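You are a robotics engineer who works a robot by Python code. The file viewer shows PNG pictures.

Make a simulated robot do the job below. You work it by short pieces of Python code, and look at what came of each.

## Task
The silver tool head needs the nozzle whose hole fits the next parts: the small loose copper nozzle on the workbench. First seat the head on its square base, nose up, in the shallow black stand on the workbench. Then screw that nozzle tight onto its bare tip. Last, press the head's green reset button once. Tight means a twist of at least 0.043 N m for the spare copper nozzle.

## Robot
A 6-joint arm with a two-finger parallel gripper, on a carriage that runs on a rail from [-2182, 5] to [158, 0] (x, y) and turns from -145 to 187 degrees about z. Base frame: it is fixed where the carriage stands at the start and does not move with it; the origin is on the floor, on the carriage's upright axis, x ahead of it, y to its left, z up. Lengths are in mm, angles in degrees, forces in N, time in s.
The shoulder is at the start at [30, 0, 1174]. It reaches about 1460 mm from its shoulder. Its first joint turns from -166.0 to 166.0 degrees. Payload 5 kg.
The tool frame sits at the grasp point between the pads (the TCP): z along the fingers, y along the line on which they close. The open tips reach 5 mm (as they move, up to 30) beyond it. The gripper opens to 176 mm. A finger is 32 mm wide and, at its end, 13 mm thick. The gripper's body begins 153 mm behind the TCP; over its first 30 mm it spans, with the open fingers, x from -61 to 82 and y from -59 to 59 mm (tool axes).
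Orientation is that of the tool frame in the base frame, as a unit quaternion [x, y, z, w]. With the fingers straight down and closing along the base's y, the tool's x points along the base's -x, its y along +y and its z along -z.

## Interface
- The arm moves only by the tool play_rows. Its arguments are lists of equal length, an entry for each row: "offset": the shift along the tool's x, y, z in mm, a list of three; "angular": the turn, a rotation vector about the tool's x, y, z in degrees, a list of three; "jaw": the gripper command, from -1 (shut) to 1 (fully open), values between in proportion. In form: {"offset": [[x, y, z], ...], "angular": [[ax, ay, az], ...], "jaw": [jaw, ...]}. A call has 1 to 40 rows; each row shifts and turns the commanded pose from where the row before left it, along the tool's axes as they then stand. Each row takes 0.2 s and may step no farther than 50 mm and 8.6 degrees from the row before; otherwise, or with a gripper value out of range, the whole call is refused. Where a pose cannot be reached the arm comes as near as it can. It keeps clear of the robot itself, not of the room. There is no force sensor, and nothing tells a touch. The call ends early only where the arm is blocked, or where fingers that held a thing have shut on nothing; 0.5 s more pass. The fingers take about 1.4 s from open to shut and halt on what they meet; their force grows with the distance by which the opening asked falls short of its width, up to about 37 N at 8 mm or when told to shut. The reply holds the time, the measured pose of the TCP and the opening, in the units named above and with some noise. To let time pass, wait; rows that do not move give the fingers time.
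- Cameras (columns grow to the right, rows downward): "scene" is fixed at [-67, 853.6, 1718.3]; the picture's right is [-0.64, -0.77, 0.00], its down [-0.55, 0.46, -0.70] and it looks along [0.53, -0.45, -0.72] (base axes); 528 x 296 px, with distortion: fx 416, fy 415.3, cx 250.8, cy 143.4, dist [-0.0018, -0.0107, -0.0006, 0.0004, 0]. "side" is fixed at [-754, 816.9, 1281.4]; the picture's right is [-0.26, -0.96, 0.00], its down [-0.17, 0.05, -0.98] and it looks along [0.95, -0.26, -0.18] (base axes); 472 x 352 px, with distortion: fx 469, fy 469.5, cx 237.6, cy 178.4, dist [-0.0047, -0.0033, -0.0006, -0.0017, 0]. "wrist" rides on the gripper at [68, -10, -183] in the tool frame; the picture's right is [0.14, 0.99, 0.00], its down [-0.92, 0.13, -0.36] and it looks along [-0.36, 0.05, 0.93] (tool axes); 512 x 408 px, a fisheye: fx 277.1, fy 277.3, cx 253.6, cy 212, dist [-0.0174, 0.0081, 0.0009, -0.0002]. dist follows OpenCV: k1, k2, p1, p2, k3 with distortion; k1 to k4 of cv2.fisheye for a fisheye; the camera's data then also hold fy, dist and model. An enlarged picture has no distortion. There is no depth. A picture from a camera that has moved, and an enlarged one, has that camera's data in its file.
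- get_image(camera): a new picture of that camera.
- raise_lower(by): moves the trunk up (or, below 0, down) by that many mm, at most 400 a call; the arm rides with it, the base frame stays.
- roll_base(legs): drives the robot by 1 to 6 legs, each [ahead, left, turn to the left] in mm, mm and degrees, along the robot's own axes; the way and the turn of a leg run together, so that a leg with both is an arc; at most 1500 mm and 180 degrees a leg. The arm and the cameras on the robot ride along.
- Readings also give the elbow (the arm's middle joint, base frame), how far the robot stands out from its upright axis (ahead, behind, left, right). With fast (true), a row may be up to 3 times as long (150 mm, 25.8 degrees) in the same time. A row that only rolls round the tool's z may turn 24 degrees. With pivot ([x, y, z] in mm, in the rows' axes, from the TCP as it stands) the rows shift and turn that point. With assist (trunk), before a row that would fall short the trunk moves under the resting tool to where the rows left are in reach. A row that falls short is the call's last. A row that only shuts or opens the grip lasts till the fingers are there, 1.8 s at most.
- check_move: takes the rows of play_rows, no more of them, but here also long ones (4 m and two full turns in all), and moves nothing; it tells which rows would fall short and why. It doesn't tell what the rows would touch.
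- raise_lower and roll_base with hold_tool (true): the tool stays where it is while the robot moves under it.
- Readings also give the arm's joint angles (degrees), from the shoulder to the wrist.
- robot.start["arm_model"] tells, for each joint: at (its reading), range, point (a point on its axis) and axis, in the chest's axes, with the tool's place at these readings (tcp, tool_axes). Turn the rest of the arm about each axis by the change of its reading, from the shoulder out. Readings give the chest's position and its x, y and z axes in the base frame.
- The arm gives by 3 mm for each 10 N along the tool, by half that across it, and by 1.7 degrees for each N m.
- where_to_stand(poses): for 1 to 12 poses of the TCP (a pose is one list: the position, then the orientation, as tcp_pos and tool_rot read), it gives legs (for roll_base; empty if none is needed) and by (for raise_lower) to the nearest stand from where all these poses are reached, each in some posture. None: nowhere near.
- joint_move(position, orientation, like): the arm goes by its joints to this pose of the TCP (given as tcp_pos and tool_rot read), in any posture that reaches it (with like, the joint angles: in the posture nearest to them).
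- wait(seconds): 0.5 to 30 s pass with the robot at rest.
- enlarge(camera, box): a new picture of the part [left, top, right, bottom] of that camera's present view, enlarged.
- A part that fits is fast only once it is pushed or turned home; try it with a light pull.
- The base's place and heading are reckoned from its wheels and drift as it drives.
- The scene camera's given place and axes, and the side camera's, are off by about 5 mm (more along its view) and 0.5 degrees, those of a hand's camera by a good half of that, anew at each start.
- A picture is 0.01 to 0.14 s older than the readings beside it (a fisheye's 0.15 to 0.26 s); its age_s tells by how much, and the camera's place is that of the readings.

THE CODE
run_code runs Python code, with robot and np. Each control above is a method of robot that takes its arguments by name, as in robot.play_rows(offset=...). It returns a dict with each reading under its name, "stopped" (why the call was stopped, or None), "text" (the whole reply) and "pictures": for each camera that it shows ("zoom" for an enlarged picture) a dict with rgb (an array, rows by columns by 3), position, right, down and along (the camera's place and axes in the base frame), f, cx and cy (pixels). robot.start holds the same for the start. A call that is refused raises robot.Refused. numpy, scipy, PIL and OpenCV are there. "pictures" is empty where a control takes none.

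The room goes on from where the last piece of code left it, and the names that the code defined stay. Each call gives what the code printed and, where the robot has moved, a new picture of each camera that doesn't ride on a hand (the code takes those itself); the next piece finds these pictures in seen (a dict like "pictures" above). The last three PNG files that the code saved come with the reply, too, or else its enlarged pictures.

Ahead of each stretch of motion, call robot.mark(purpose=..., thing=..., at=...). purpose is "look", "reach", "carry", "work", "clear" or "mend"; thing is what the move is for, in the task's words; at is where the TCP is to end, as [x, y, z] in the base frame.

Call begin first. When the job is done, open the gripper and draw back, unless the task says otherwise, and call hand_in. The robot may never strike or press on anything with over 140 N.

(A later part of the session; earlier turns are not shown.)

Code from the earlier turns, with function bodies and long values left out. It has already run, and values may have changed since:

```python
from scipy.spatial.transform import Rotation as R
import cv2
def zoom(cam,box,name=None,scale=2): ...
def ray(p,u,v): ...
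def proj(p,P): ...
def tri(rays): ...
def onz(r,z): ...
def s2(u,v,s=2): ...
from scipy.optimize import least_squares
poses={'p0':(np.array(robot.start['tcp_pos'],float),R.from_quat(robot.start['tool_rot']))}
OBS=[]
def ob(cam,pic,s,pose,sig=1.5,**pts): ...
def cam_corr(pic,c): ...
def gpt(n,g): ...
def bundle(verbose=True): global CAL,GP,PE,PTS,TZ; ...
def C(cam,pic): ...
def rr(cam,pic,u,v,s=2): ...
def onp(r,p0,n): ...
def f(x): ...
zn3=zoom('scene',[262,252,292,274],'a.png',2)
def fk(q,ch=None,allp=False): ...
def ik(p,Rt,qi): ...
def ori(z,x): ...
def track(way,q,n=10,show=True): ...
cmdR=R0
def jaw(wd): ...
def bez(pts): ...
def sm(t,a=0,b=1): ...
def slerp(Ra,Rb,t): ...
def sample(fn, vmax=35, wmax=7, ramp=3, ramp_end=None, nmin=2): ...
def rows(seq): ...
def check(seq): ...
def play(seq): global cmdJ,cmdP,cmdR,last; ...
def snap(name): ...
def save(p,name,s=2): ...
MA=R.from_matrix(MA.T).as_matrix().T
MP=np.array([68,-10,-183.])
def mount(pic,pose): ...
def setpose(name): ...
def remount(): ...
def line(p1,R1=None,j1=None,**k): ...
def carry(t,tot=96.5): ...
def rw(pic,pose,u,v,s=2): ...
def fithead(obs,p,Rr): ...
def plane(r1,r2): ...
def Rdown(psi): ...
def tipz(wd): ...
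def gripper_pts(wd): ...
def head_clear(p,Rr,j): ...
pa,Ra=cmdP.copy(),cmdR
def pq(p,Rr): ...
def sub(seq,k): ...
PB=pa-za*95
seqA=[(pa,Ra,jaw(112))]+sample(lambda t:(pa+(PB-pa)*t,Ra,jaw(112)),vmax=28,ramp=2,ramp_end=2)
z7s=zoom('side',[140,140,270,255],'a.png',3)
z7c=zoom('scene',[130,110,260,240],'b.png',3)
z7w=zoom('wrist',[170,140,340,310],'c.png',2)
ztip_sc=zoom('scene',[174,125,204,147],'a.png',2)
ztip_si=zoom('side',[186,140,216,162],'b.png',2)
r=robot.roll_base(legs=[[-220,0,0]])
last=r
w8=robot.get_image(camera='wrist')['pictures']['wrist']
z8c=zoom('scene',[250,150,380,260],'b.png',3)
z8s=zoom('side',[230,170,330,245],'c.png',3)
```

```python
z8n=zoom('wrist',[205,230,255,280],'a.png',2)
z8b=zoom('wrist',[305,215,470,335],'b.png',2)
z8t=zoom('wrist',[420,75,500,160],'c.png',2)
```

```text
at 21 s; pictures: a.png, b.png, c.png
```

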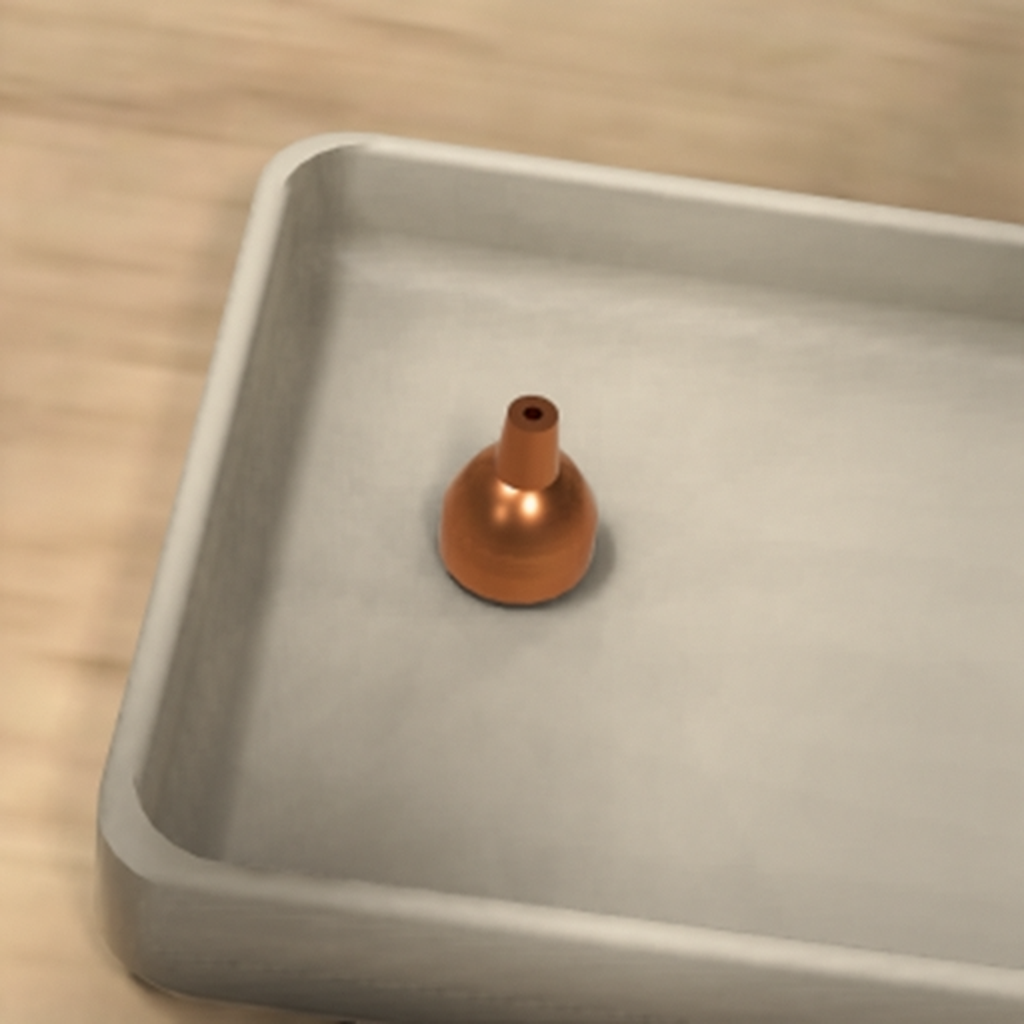

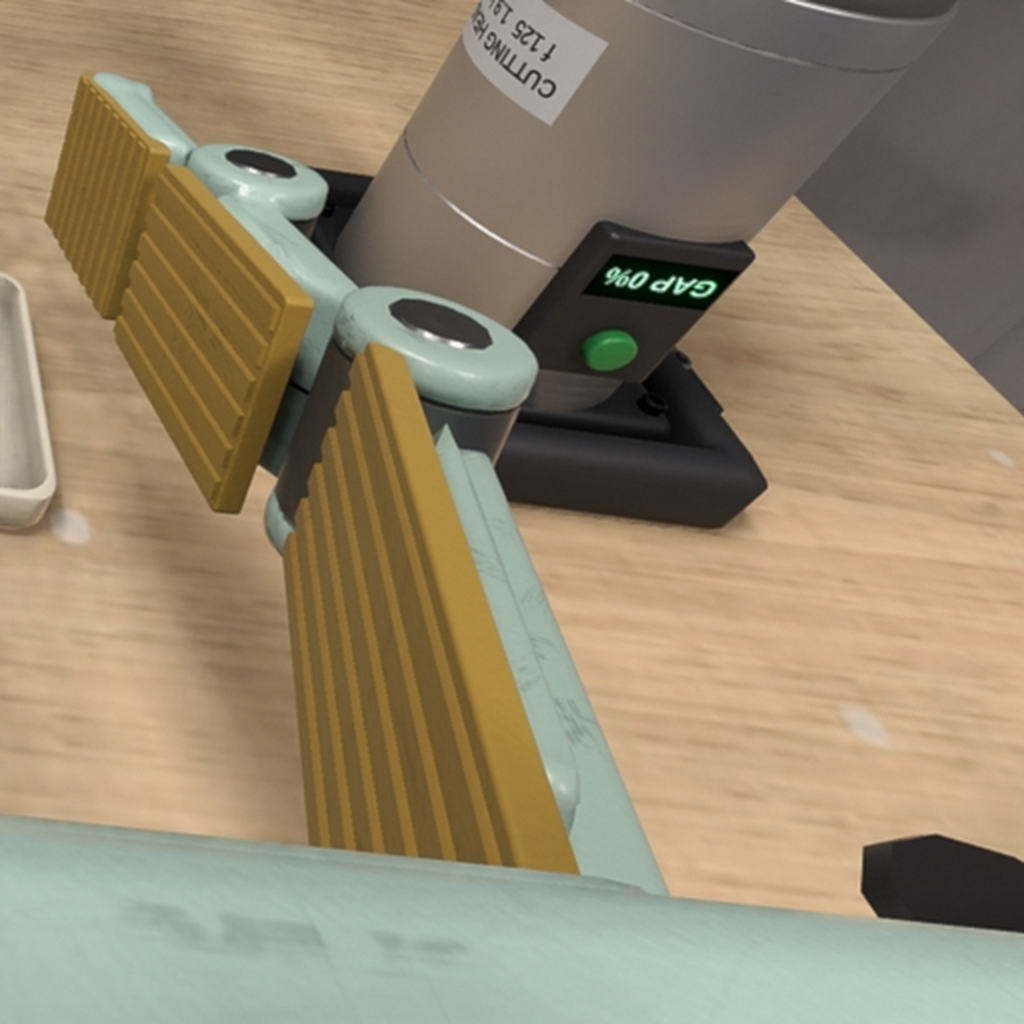

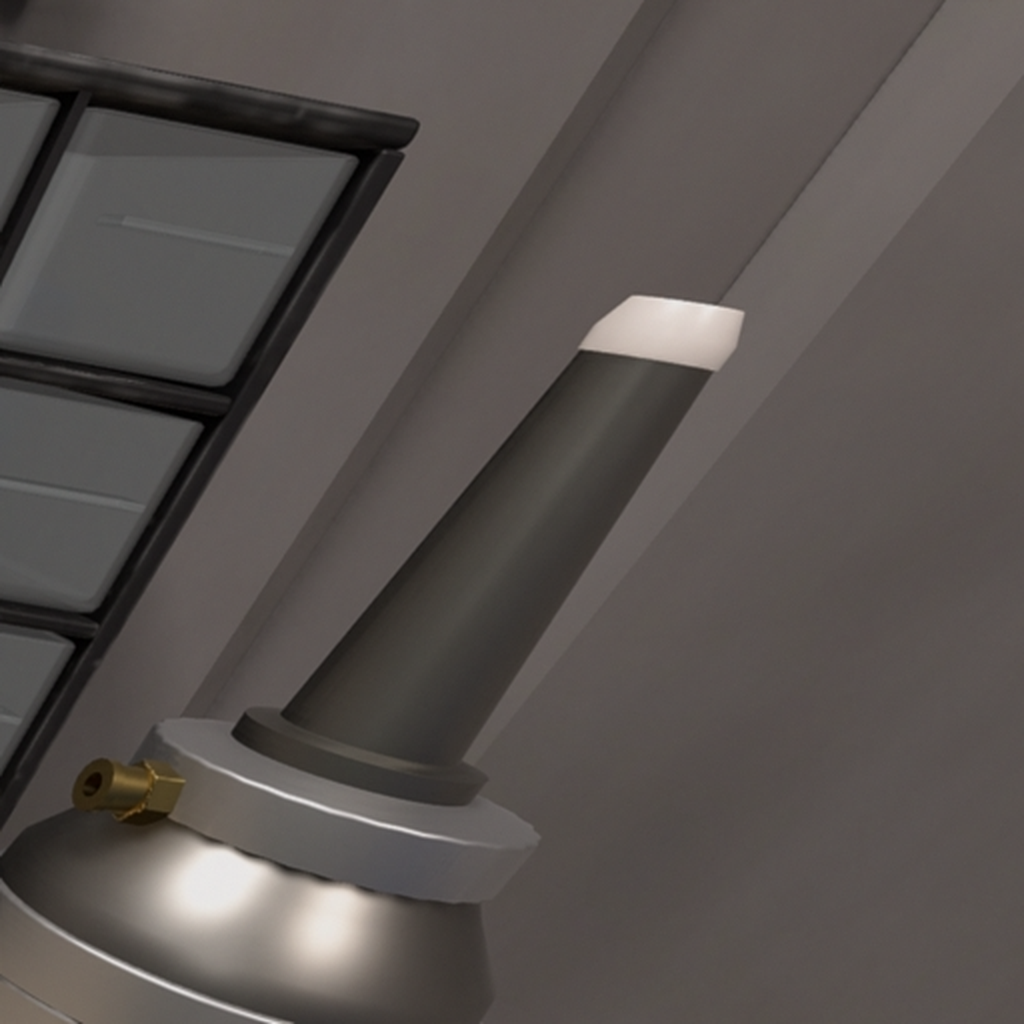

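```python
PSIG={}
def bundle(verbose=True,show=None):
    global CAL,PTS,TZ,GP,PE
    names=sorted({o['name'] for o in OBS if not o['name'].startswith('G_')})
    pn=sorted({o['pose'] for o in OBS})
    init=[]
    for n in names:
        rs=[]
        for o in OBS:
            if o['name']!=n: continue
            a,d=ray(cam_corr(o['pic'],CAL[o['cam']]),*o['uv'])
            if n.startswith('H_'):
                p,Rr=poses[o['pose']]; a=Rr.inv().apply(a-p); d=Rr.inv().apply(d)
            rs.append((a,d))
        init.append(tri(rs)[0])
    x0=np.concatenate([CAL['scene'],CAL['side'],CAL['wrist'],GP,[TZ],np.zeros(6*len(pn)),np.ravel(init)])
    def unpack(x):
        C={'scene':x[0:6],'side':x[6:12],'wrist':x[12:18]}
        E={p:x[28+6*i:34+6*i] for i,p in enumerate(pn)}
        k=28+6*len(pn)
        return C,x[18:27],x[27],E,{n:x[k+3*i:k+3*i+3] for i,n in enumerate(names)}
    PM={p:poses[p][1].as_matrix() for p in pn}
    AS=[np.array([o['pic'][k] for k in('right','down','along')],float) for o in OBS]
    def res(x,det=False):
        Cc,g,tz,E,P=unpack(x); r=[];D=[]
        CM={c:cv2.Rodrigues(np.radians(v[3:]))[0] for c,v in Cc.items()}; EM={c:cv2.Rodrigues(np.radians(v[3:]))[0] for c,v in E.items()}
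        for o,A in zip(OBS,AS):
            n=o['name']; p=poses[o['pose']][0]; Rm=PM[o['pose']]; e=E[o['pose']]; Re=EM[o['pose']]; q=o['pic']
            if n[:2] in('G_','H_'):
                l=gpt(n,g) if n[0]=='G' else P[n]
                X=p+Rm@l if o['cam']=='wrist' else p+e[:3]+Re@(Rm@l)
            else:
                X=P[n]
                if o['cam']=='wrist': X=p+Re.T@(X-p-e[:3])
            c=CM[o['cam']].T@(A@(X-q['position'])-Cc[o['cam']][:3])
            d=(np.array([q['f']*c[0]/c[2]+q['cx'],q['f']*c[1]/c[2]+q['cy']])-o['uv'])/o['sig']; r+=list(d); D.append((o['cam'],o['pose'],n,d))
        for c,s in(('scene',1),('side',1),('wrist',0.55)):
            r+=list(Cc[c]/(s*np.array([3.5,3.5,6,0.4,0.4,0.4])))
        r+=[(g[6]-16)/0.7,(g[7]-88)/0.5,(g[8]-5)/0.8]
        for p in pn: r+=list(E[p]/np.array(PSIG.get(p,[3,3,.6,.1,.1,.4] if p[0]=='q' else [.6,.6,.6,.1,.1,.1])))
        for n in names:
            if n.startswith('T_'): r.append((P[n][2]-tz)/0.15)
        r.append((P['scrA'][2]-P['scrB'][2])/0.2)
        return D if det else np.array(r)
    s=least_squares(res,x0,loss='soft_l1',f_scale=2,x_scale='jac',max_nfev=25)
    CAL,GP,TZ,PE,PTS=unpack(s.x)
    cov=np.linalg.pinv(s.jac.T@s.jac); sd=unpack(np.sqrt(np.diag(cov)))
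    print('cost',s.cost,len(s.fun)); 
    for c in CAL: print(c,CAL[c],sd[0][c])
    print('g',GP,'tz',TZ,sd[2]); print(PE)
    for n in names:
        if show is None or any(n.startswith(k) for k in show): print(n,PTS[n],sd[4][n])
    for d in res(s.x,True):
        if np.abs(d[3]).max()>2: print('big',d)
poses['q8']=(np.array(last['tcp_pos'],float)-[0,0,0.8],R.from_quat(last['tool_rot']))
ob('wrist',z8n,2,'q8',2,noz=(533,413))
ob('scene',zn3,2,'p0',2.5,noz=(526,228))
ob('wrist',z8b,2,'q8',2,btn=(613,352),T_s6=(69,526),T_s2=(866,727),H_t7FP=(80,76),H_t7BP=(45,219),H_k7P=(440,322),H_l7P=(260,162))
ob('wrist',z7w,2,'p7',2,btn=(464,528))
ob('wrist',z8t,2,'q8',3,tip=(688,304),brass=(92,785))
ob('scene',z8c,3,'q8',1.5,H_k7P=(598,166),H_l7P=(469,293),H_k7M=(1026,519),H_l7M=(883,657))
ob('side',z8s,3,'q8',1.5,H_k7P=(619,307),H_l7P=(368,402),H_k7M=(955,500),H_l7M=(668,607))
ob('scene',z7c,3,'p7',1.5,H_k7P=(1035,56),H_l7P=(934,146),H_k7M=(1315,285),H_l7M=(1203,383))
ob('side',z7s,3,'p7',1.5,H_k7P=(1116,338),H_l7P=(975,390),H_k7M=(1271,427),H_l7M=(1114,485))
remount(); bundle(show=['noz','tip','btn','H_','scr','brass'])
N=PTS['noz']
# nozzle bottom edge: ray through the near rim, radius 6
for cam,r_ in (('wrist',rw(z8n,'q8',516,604)),('scene',rr('scene',zn3,519,390))):
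    h=r_[0]-N; h[2]=0; h/=np.linalg.norm(h); print(cam,'bottom',onp(r_,N+6*h,h))
r_=rw(z8n,'q8',518,572); h=r_[0]-N; h[2]=0; h/=np.linalg.norm(h); print('band top',onp(r_,N+6*h,h))
print('width',np.linalg.norm(onz(rw(z8n,'q8',441,520),886)-onz(rw(z8n,'q8',598,535),886)))
print('rim inner',[onz(rw(z8n,'q8',*uv),894.6) for uv in ((700,198),(225,390),(600,910))])
print('floor edge',[onz(rw(z8n,'q8',*uv),882.4) for uv in ((700,282),(283,520))])
```

```text
cost 25.33956317040551 301
scene [-0.89  1.64 -1.18  0.25 -0.68  0.21] [1.59 1.45 2.31 0.08 0.09 0.07]
side [-1.2   2.56  0.34 -0.04  0.28  0.02] [1.94 1.63 3.14 0.07 0.08 0.06]
wrist [ 1.7  -1.52 -1.57  0.04  0.14 -0.31] [0.33 0.45 0.79 0.09 0.07 0.05]
g [ 17.39 106.86 -90.2   17.41 105.51 -40.64  15.81  88.25   4.65] tz 879.7349604857786 0.5900847544739745
{'p0': array([ 0.22,  0.27, -0.63,  0.04,  0.02,  0.04]), 'p1': array([ 0.23,  0.01,  0.38, -0.06,  0.02, -0.02]), 'p7': array([-0.5 , -0.37,  0.43,  0.12, -0.02,  0.04]), 'q8': array([ 1.08,  0.13, -0.12, -0.08,  0.02, -0.12])}
H_k7M [ 16.32 -74.18 -70.11] [0.53 0.54 0.71]
H_k7P [ 16.7   75.85 -69.7 ] [0.4  0.36 0.66]
H_l7M [ 16.27 -73.14 -20.22] [0.52 0.51 0.66]
H_l7P [ 16.87  74.34 -19.8 ] [0.39 0.36 0.62]
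H_t7BP [-16.19  56.86  24.56] [0.43 0.34 0.74]
H_t7FP [15.28 56.66 24.97] [0.4  0.35 0.79]
brass [ 439.48  576.34 1050.94] [0.75 0.6  0.64]
brass0 [609.   712.88 921.17] [0.7  0.64 0.73]
btn [480.28 529.72 931.03] [0.61 0.88 0.85]
btn0 [649.08 592.43 968.83] [0.51 0.53 0.6 ]
noz [246.89 534.43 898.71] [0.86 0.61 0.61]
scrA [406.13 577.91 890.5 ] [0.6  0.53 0.59]
scrB [553.81 577.69 890.43] [0.49 0.52 0.6 ]
tip [ 479.81  576.25 1129.57] [0.6  0.47 0.59]
wrist bottom [247.71 528.45 883.39]
scene bottom [242.39 538.41 883.17]
band top [247.55 528.44 887.13]
width 12.584684989027961
rim inner [array([257.92, 566.29, 894.6 ]), array([222.66, 536.4 , 894.6 ]), array([257.15, 491.83, 894.6 ])]
floor edge [array([259.13, 568.87, 882.4 ]), array([228.13, 534.79, 882.4 ])]
at 21 s; pictures: none, as the robot has not moved
```

```python
def truepose(n):
    p,Rr=poses[n]; e=PE[n]; return p+e[:3],R.from_rotvec(np.radians(e[3:]))*Rr
tp,tr=truepose('q8')
dv=np.degrees((tr*cmdR.inv()).as_rotvec()); print(tp,dv)
cmdP=tp.copy(); cmdR=R.from_euler('z',dv[2],degrees=True)*cmdR
CH=np.array(last['chest position'],float)
NH=np.array([N[0],N[1],936.0])
pa,Ra=cmdP.copy(),cmdR
pb=bez([pa,pa+[-4,25,12],NH+[0,0,45],NH])
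seq=sample(lambda t:(pb(t),slerp(Ra,Rdown(0),1-(1-t)**1.4),jaw(112+(24-112)*sm(t,0.0,0.6))),vmax=30,wmax=8,ramp=2,ramp_end=3)
check(seq); print([round(head_clear(*s_)[1]) for s_ in seq])
robot.mark(purpose='reach',thing='copper nozzle',at=[float(N[0]),float(N[1]),912.0])
r=play(seq); setpose('q9')
z9s=zoom('side',[212,228,268,270],'a.png',3)
z9c=zoom('scene',[245,225,315,280],'b.png',3)
z9w=zoom('wrist',[215,160,295,240],'c.png',2)
```

```text
[259.58 480.33 994.88] [ 0.03 -0.11  0.41]
17 rows; q min [-50.91  34.28   0.   114.87   0.01  27.92 -10.18] max [-19.85  48.48   0.   140.56 110.39  74.91  50.91] maxstep [ 2.87  2.59  0.    2.5  10.85  5.8   7.02]
every row is in reach
[970, 967, 963, 960, 956, 954, 952, 951, 949, 947, 945, 940, 935, 928, 921, 914, 908]
t 25.0 stopped None tcp [246.2, 534.7, 937.5] err [-0.69  0.27  1.5 ] rot err(base) [ 0.23 -0.11  0.11] grip 24.7 q [-50.5, 37.2, 0.0, 115.0, -0.1, 27.6, 50.8] chest [-218.2, -0.4, 1173.6]
at 25 s; pictures: scene, side, a.png, b.png, c.png
```

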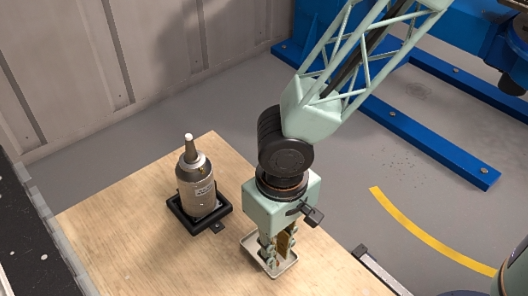

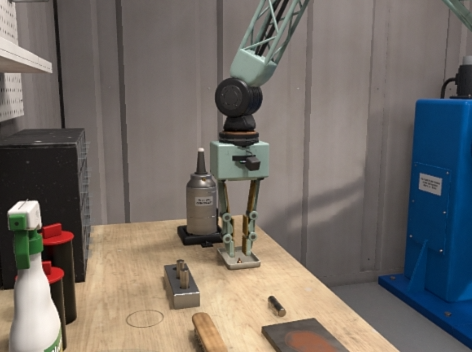

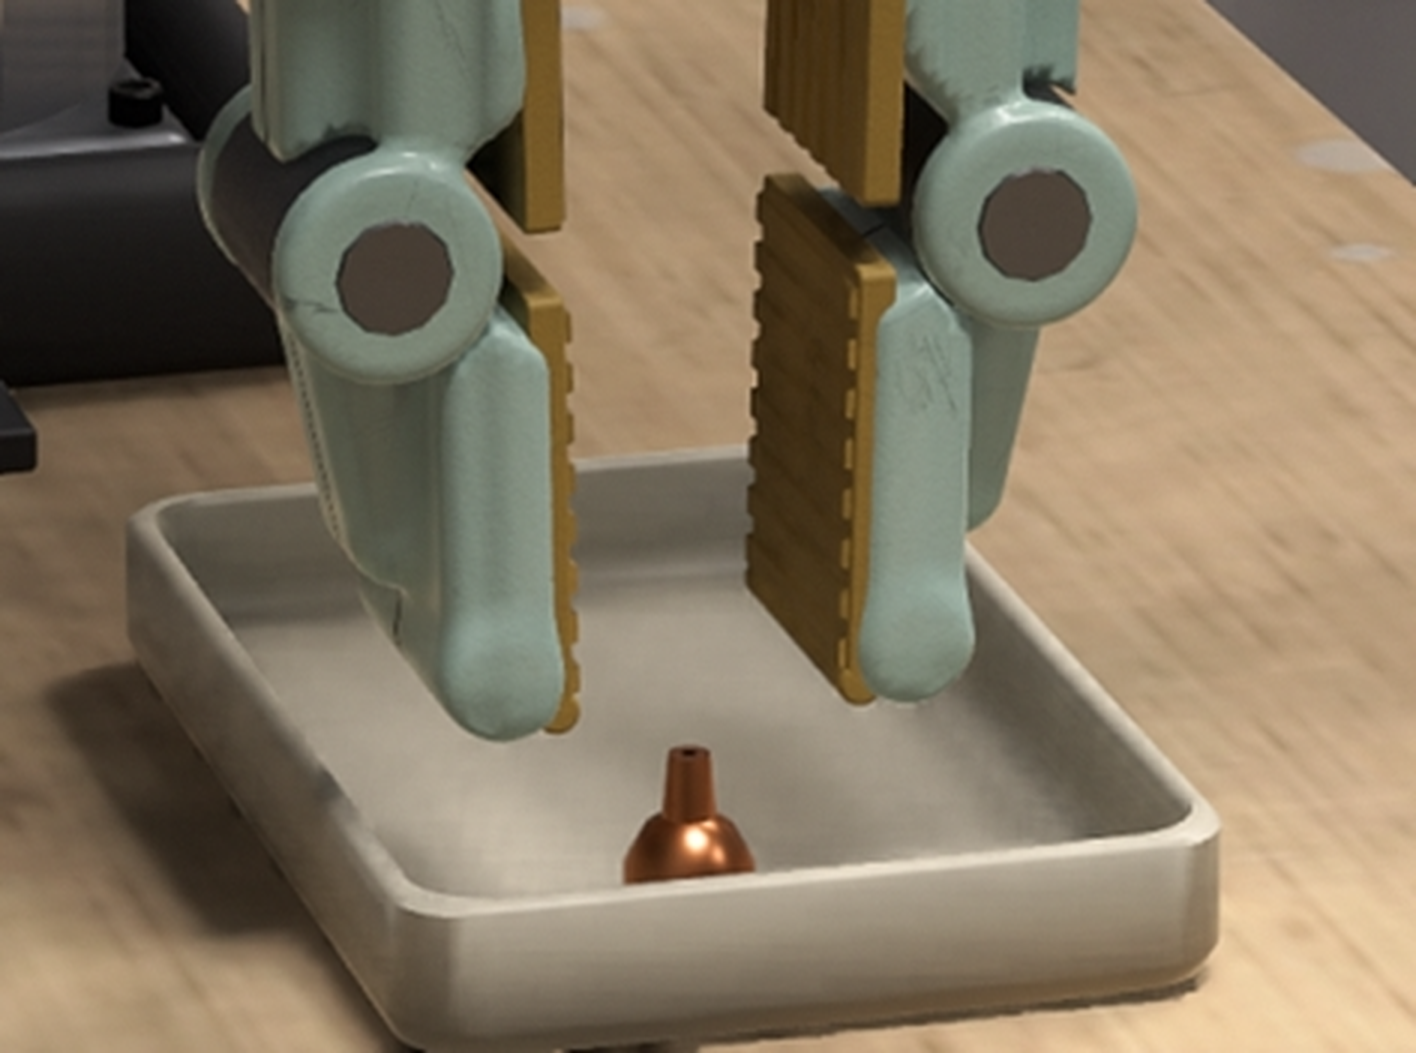

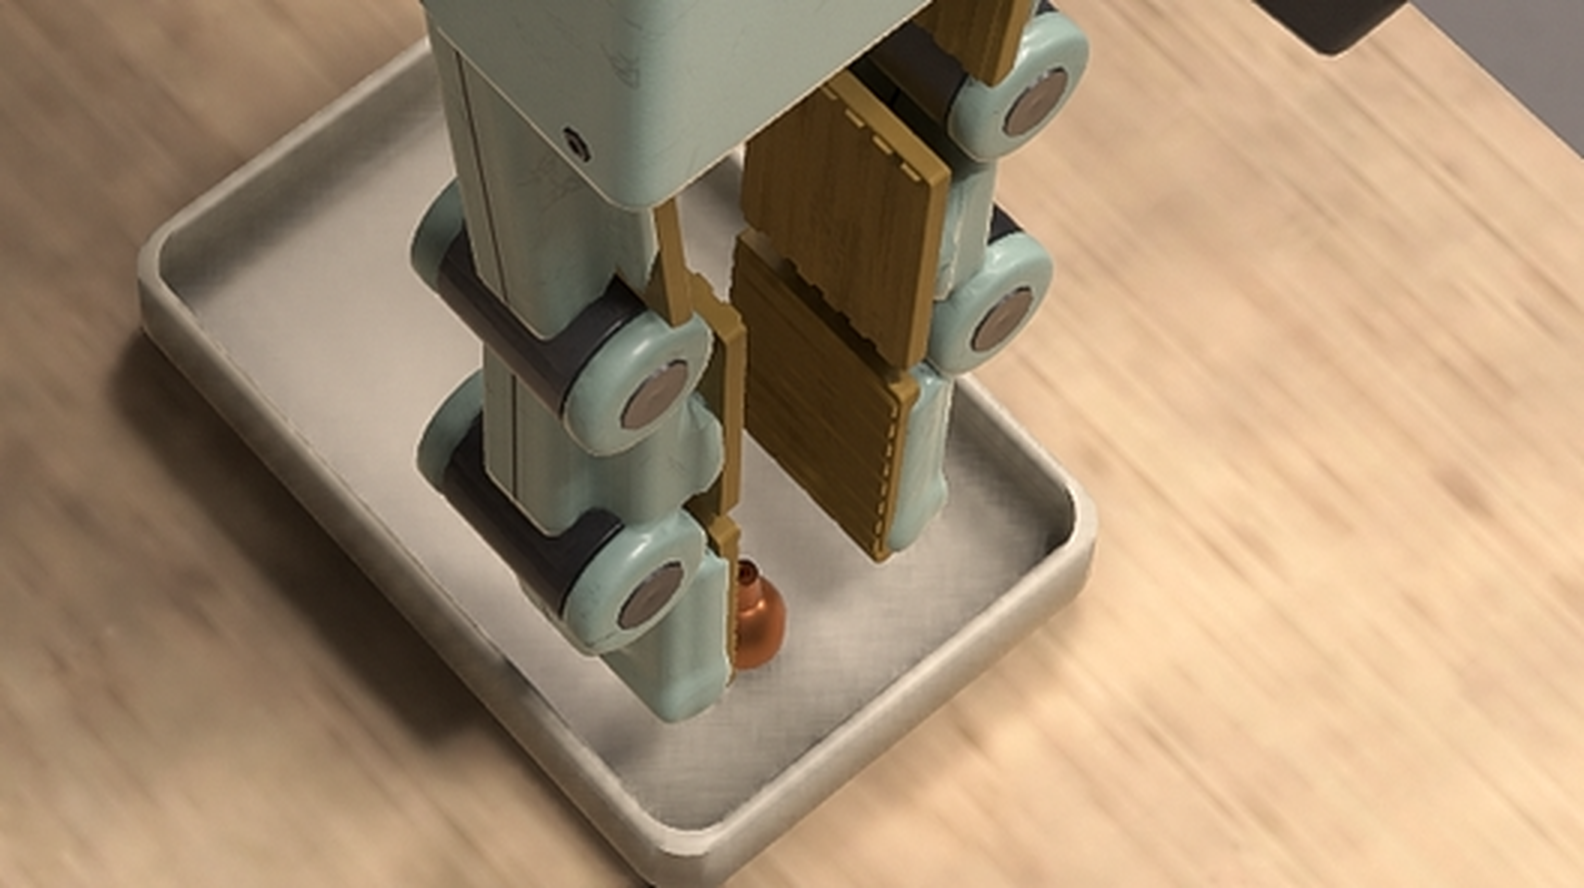

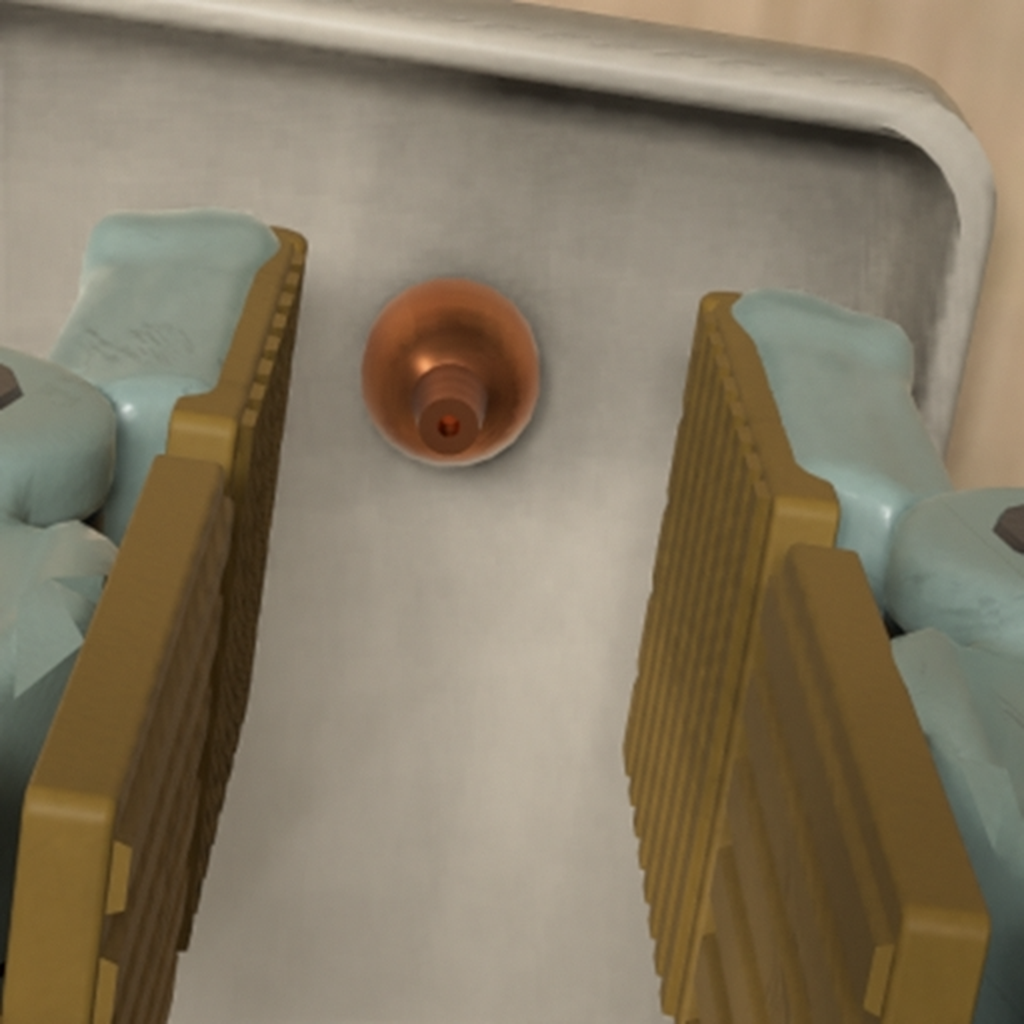

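```python
def rt(pic,u,v,s=2):
    return ray(cam_corr(dict(pic,position=MP,right=MA[0],down=MA[1],along=MA[2]),CAL['wrist']),*s2(u,v,s))
kP=tri([rr('side',z9s,395,278,3),rr('scene',z9c,652,596,3)]); kM=tri([rr('side',z9s,1035,225,3),rr('scene',z9c,1003,320,3)])
nz=tri([rr('side',z9s,689,751,3),rr('scene',z9c,746,573,3)])
print('knuckles',kP,kM,'mid',(kP[0]+kM[0])/2,'nozzle',nz)
xk=(kP[0][0]+kM[0][0])/2
print('tip front M',tri([rr('side',z9s,856,704,3),rr('scene',z9c,880,562,3)]))
for nm,uv,x in (('padP',(560,734),xk+1.2),('padM',(856,704),xk+1.2),('fingP',(503,742),xk+1.2),('fingM',(912,702),xk+1.2),('padM back',(748,586),xk+33)):
    print(nm,onp(rr('side',z9s,*uv,3),[x,0,0],[1,0,0]))
for z in (27,28.4):
    print(z,[onz(rt(z9w,*uv),z) for uv in ((308,234),(701,292),(249,704),(622,752))])
for z in (36,37,38,39): print('noz in tool',onz(rt(z9w,449,426),z))
print('tray rim in tool',[onz(rt(z9w,*uv),41.5) for uv in ((600,90),(945,350))])
```

```text
knuckles (array([231.21, 566.4 , 952.3 ]), [0.14, 0.14]) (array([231.48, 505.85, 952.08]), [0.14, 0.14]) mid [231.34 536.13 952.19] nozzle (array([246.49, 534.43, 899.04]), [0.17, 0.17])
tip front M (array([233.23, 522.51, 906.97]), [0.13, 0.13])
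padP [232.54 550.8  907.11]
padM [232.54 522.59 907.27]
fingP [232.54 556.19 906.87]
fingM [232.54 517.21 906.94]
padM back [264.34 523.76 908.02]
27 [array([ 16.2 , -12.41,  27.  ]), array([16.07, 12.31, 27.  ]), array([-15.49, -12.27,  27.  ]), array([-15.31,  12.34,  27.  ])]
28.4 [array([ 15.84, -12.43,  28.4 ]), array([15.72, 12.45, 28.4 ]), array([-16.06, -12.3 ,  28.4 ]), array([-15.88,  12.48,  28.4 ])]
noz in tool [ 2.38 -1.74 36.  ]
noz in tool [ 2.07 -1.71 37.  ]
noz in tool [ 1.76 -1.67 38.  ]
noz in tool [ 1.45 -1.64 39.  ]
tray rim in tool [array([24.78,  4.97, 41.5 ]), array([10.77, 30.6 , 41.5 ])]
at 25 s; pictures: none, as the robot has not moved
```

```python
pa=cmdP.copy(); Pe=pa+[-2.2,-1.7,-23.2]
pb=bez([pa,pa+[-2.2,-1.7,-6],pa+[-2.2,-1.7,-12],Pe])
robot.mark(purpose='reach',thing='copper nozzle',at=Pe.tolist())
r=play(sample(lambda t:(pb(t),cmdR,jaw(19)),vmax=8,ramp=1,ramp_end=3)); setpose('q10')
z10s=zoom('side',[212,228,268,270],'a.png',3)
z10c=zoom('scene',[245,225,315,280],'b.png',3)
z10w=zoom('wrist',[215,160,295,240],'c.png',2)
```

```text
t 26.2 stopped None tcp [242.2, 532.5, 912.7] err [-2.49 -0.23 -0.1 ] rot err(base) [ 0.11 -0.11  0.11] grip 18.9 q [-50.6, 38.8, 0.0, 116.0, -0.1, 25.0, 50.9] chest [-218.1, -0.1, 1173.6]
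at 26 s; pictures: scene, side, a.png, b.png, c.png
```

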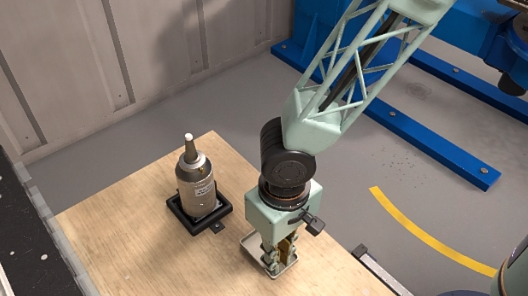

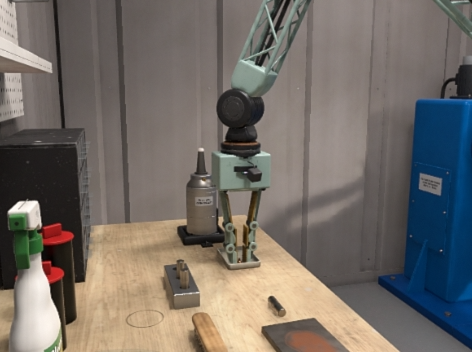

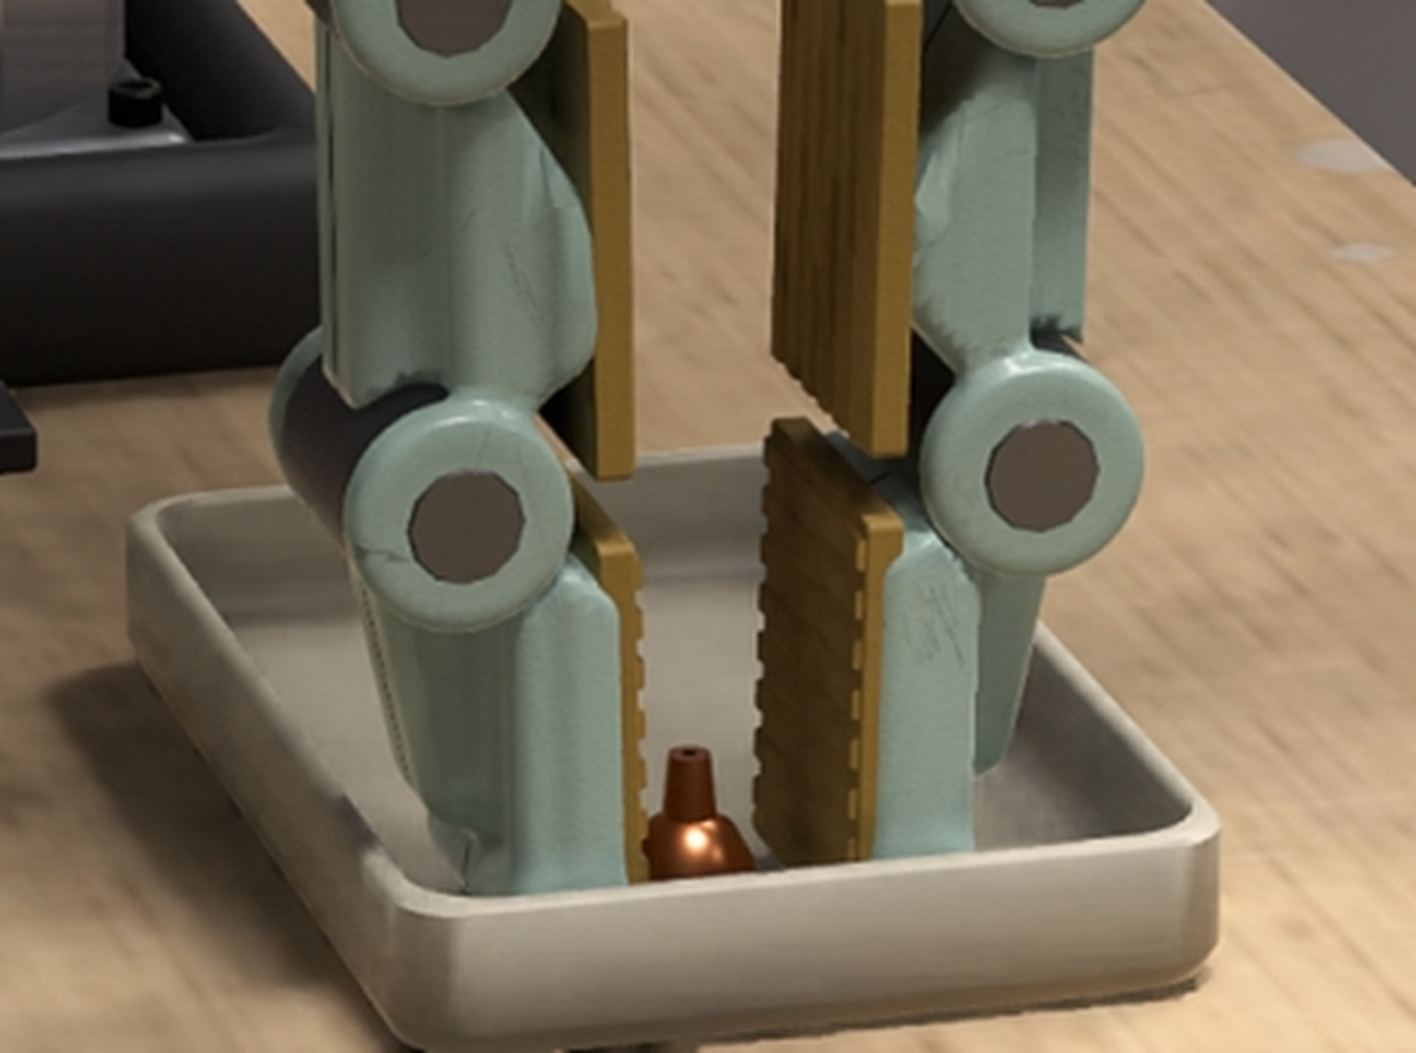

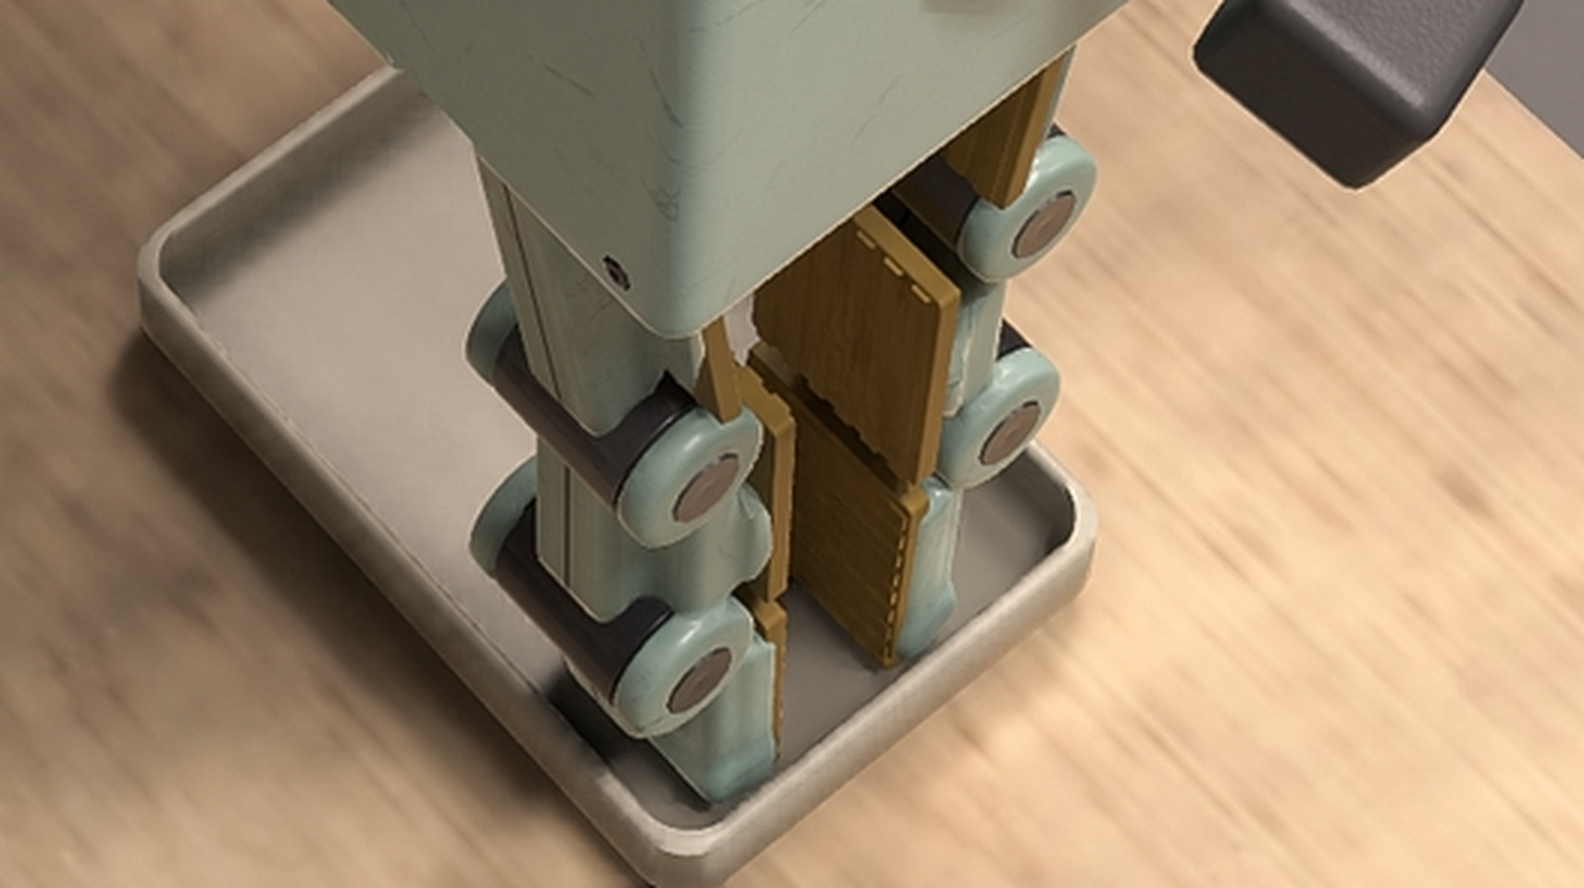

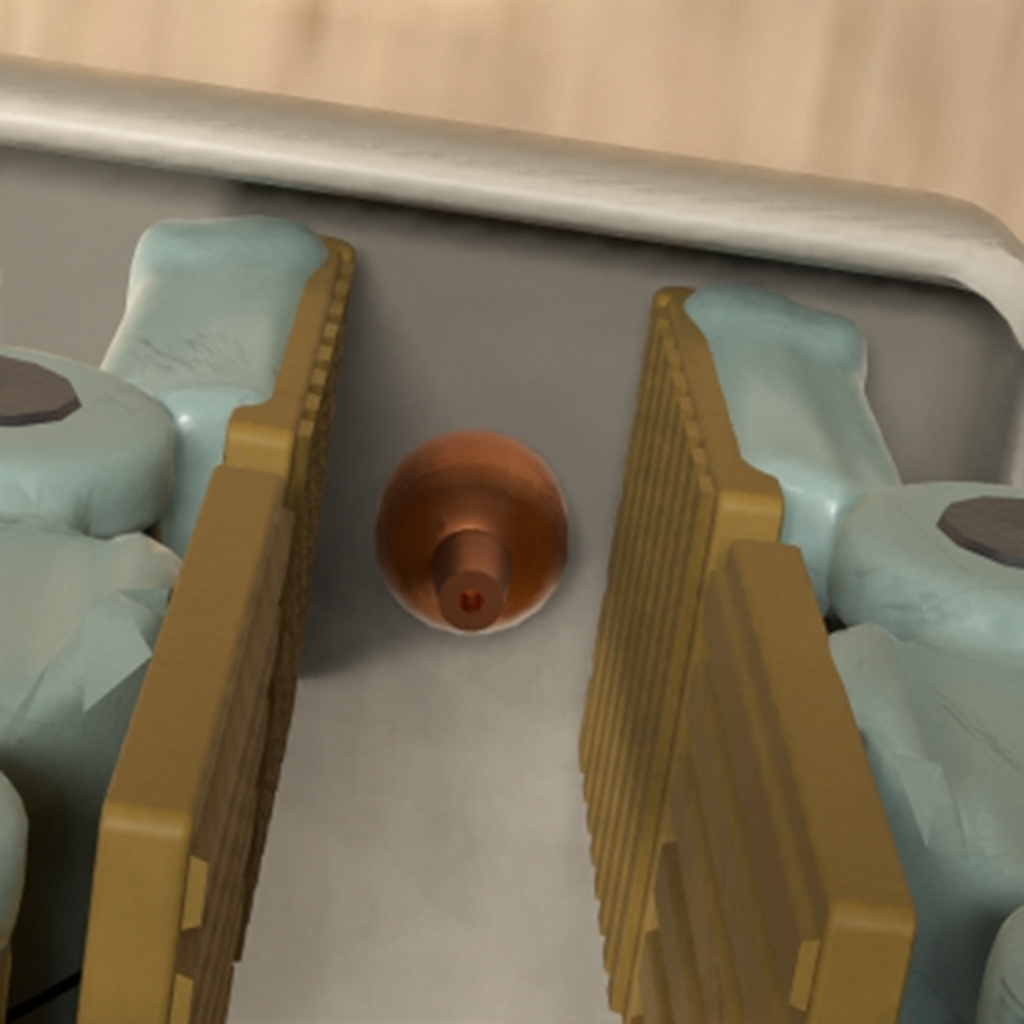

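```python
kP2=tri([rr('side',z10s,467,527,3),rr('scene',z10c,700,680,3)]); kM2=tri([rr('side',z10s,1043,476,3),rr('scene',z10c,1010,434,3)])
mid=(kP2[0]+kM2[0])/2; print(kP2,kM2,mid,'fingertip z',mid[2]-45.2,'floor',899.04-15.4)
zt=899.04-(mid[2]-45.2); print('noz top in tool',onz(rt(z10w,471,600),27.9-zt))
```

```text
(array([227.43, 560.8 , 929.53]), [0.08, 0.08]) (array([227.54, 506.28, 929.34]), [0.02, 0.02]) [227.48 533.54 929.44] fingertip z 884.2389892293572 floor 883.64
noz top in tool [-1.2   0.39 13.1 ]
at 26 s; pictures: none, as the robot has not moved
```

```python
Pe=cmdP+[1.1,0.5,-0.2]
r=play([(Pe,cmdR,jaw(19)),(Pe,cmdR,-1)]); setpose('q11')
z11s=zoom('side',[212,228,268,270],'a.png',3)
z11c=zoom('scene',[245,225,315,280],'b.png',3)
z11w=zoom('wrist',[215,160,295,240],'c.png',2)
```

```text
t 27.1 stopped None tcp [242.9, 534.6, 912.4] err [-2.89  1.37 -0.2 ] rot err(base) [ 0.23 -0.11  0.11] grip 12.3 q [-50.6, 38.9, 0.0, 115.8, -0.1, 25.1, 50.9] chest [-218.1, -0.2, 1173.6]
at 27 s; pictures: scene, side, a.png, b.png, c.png
```

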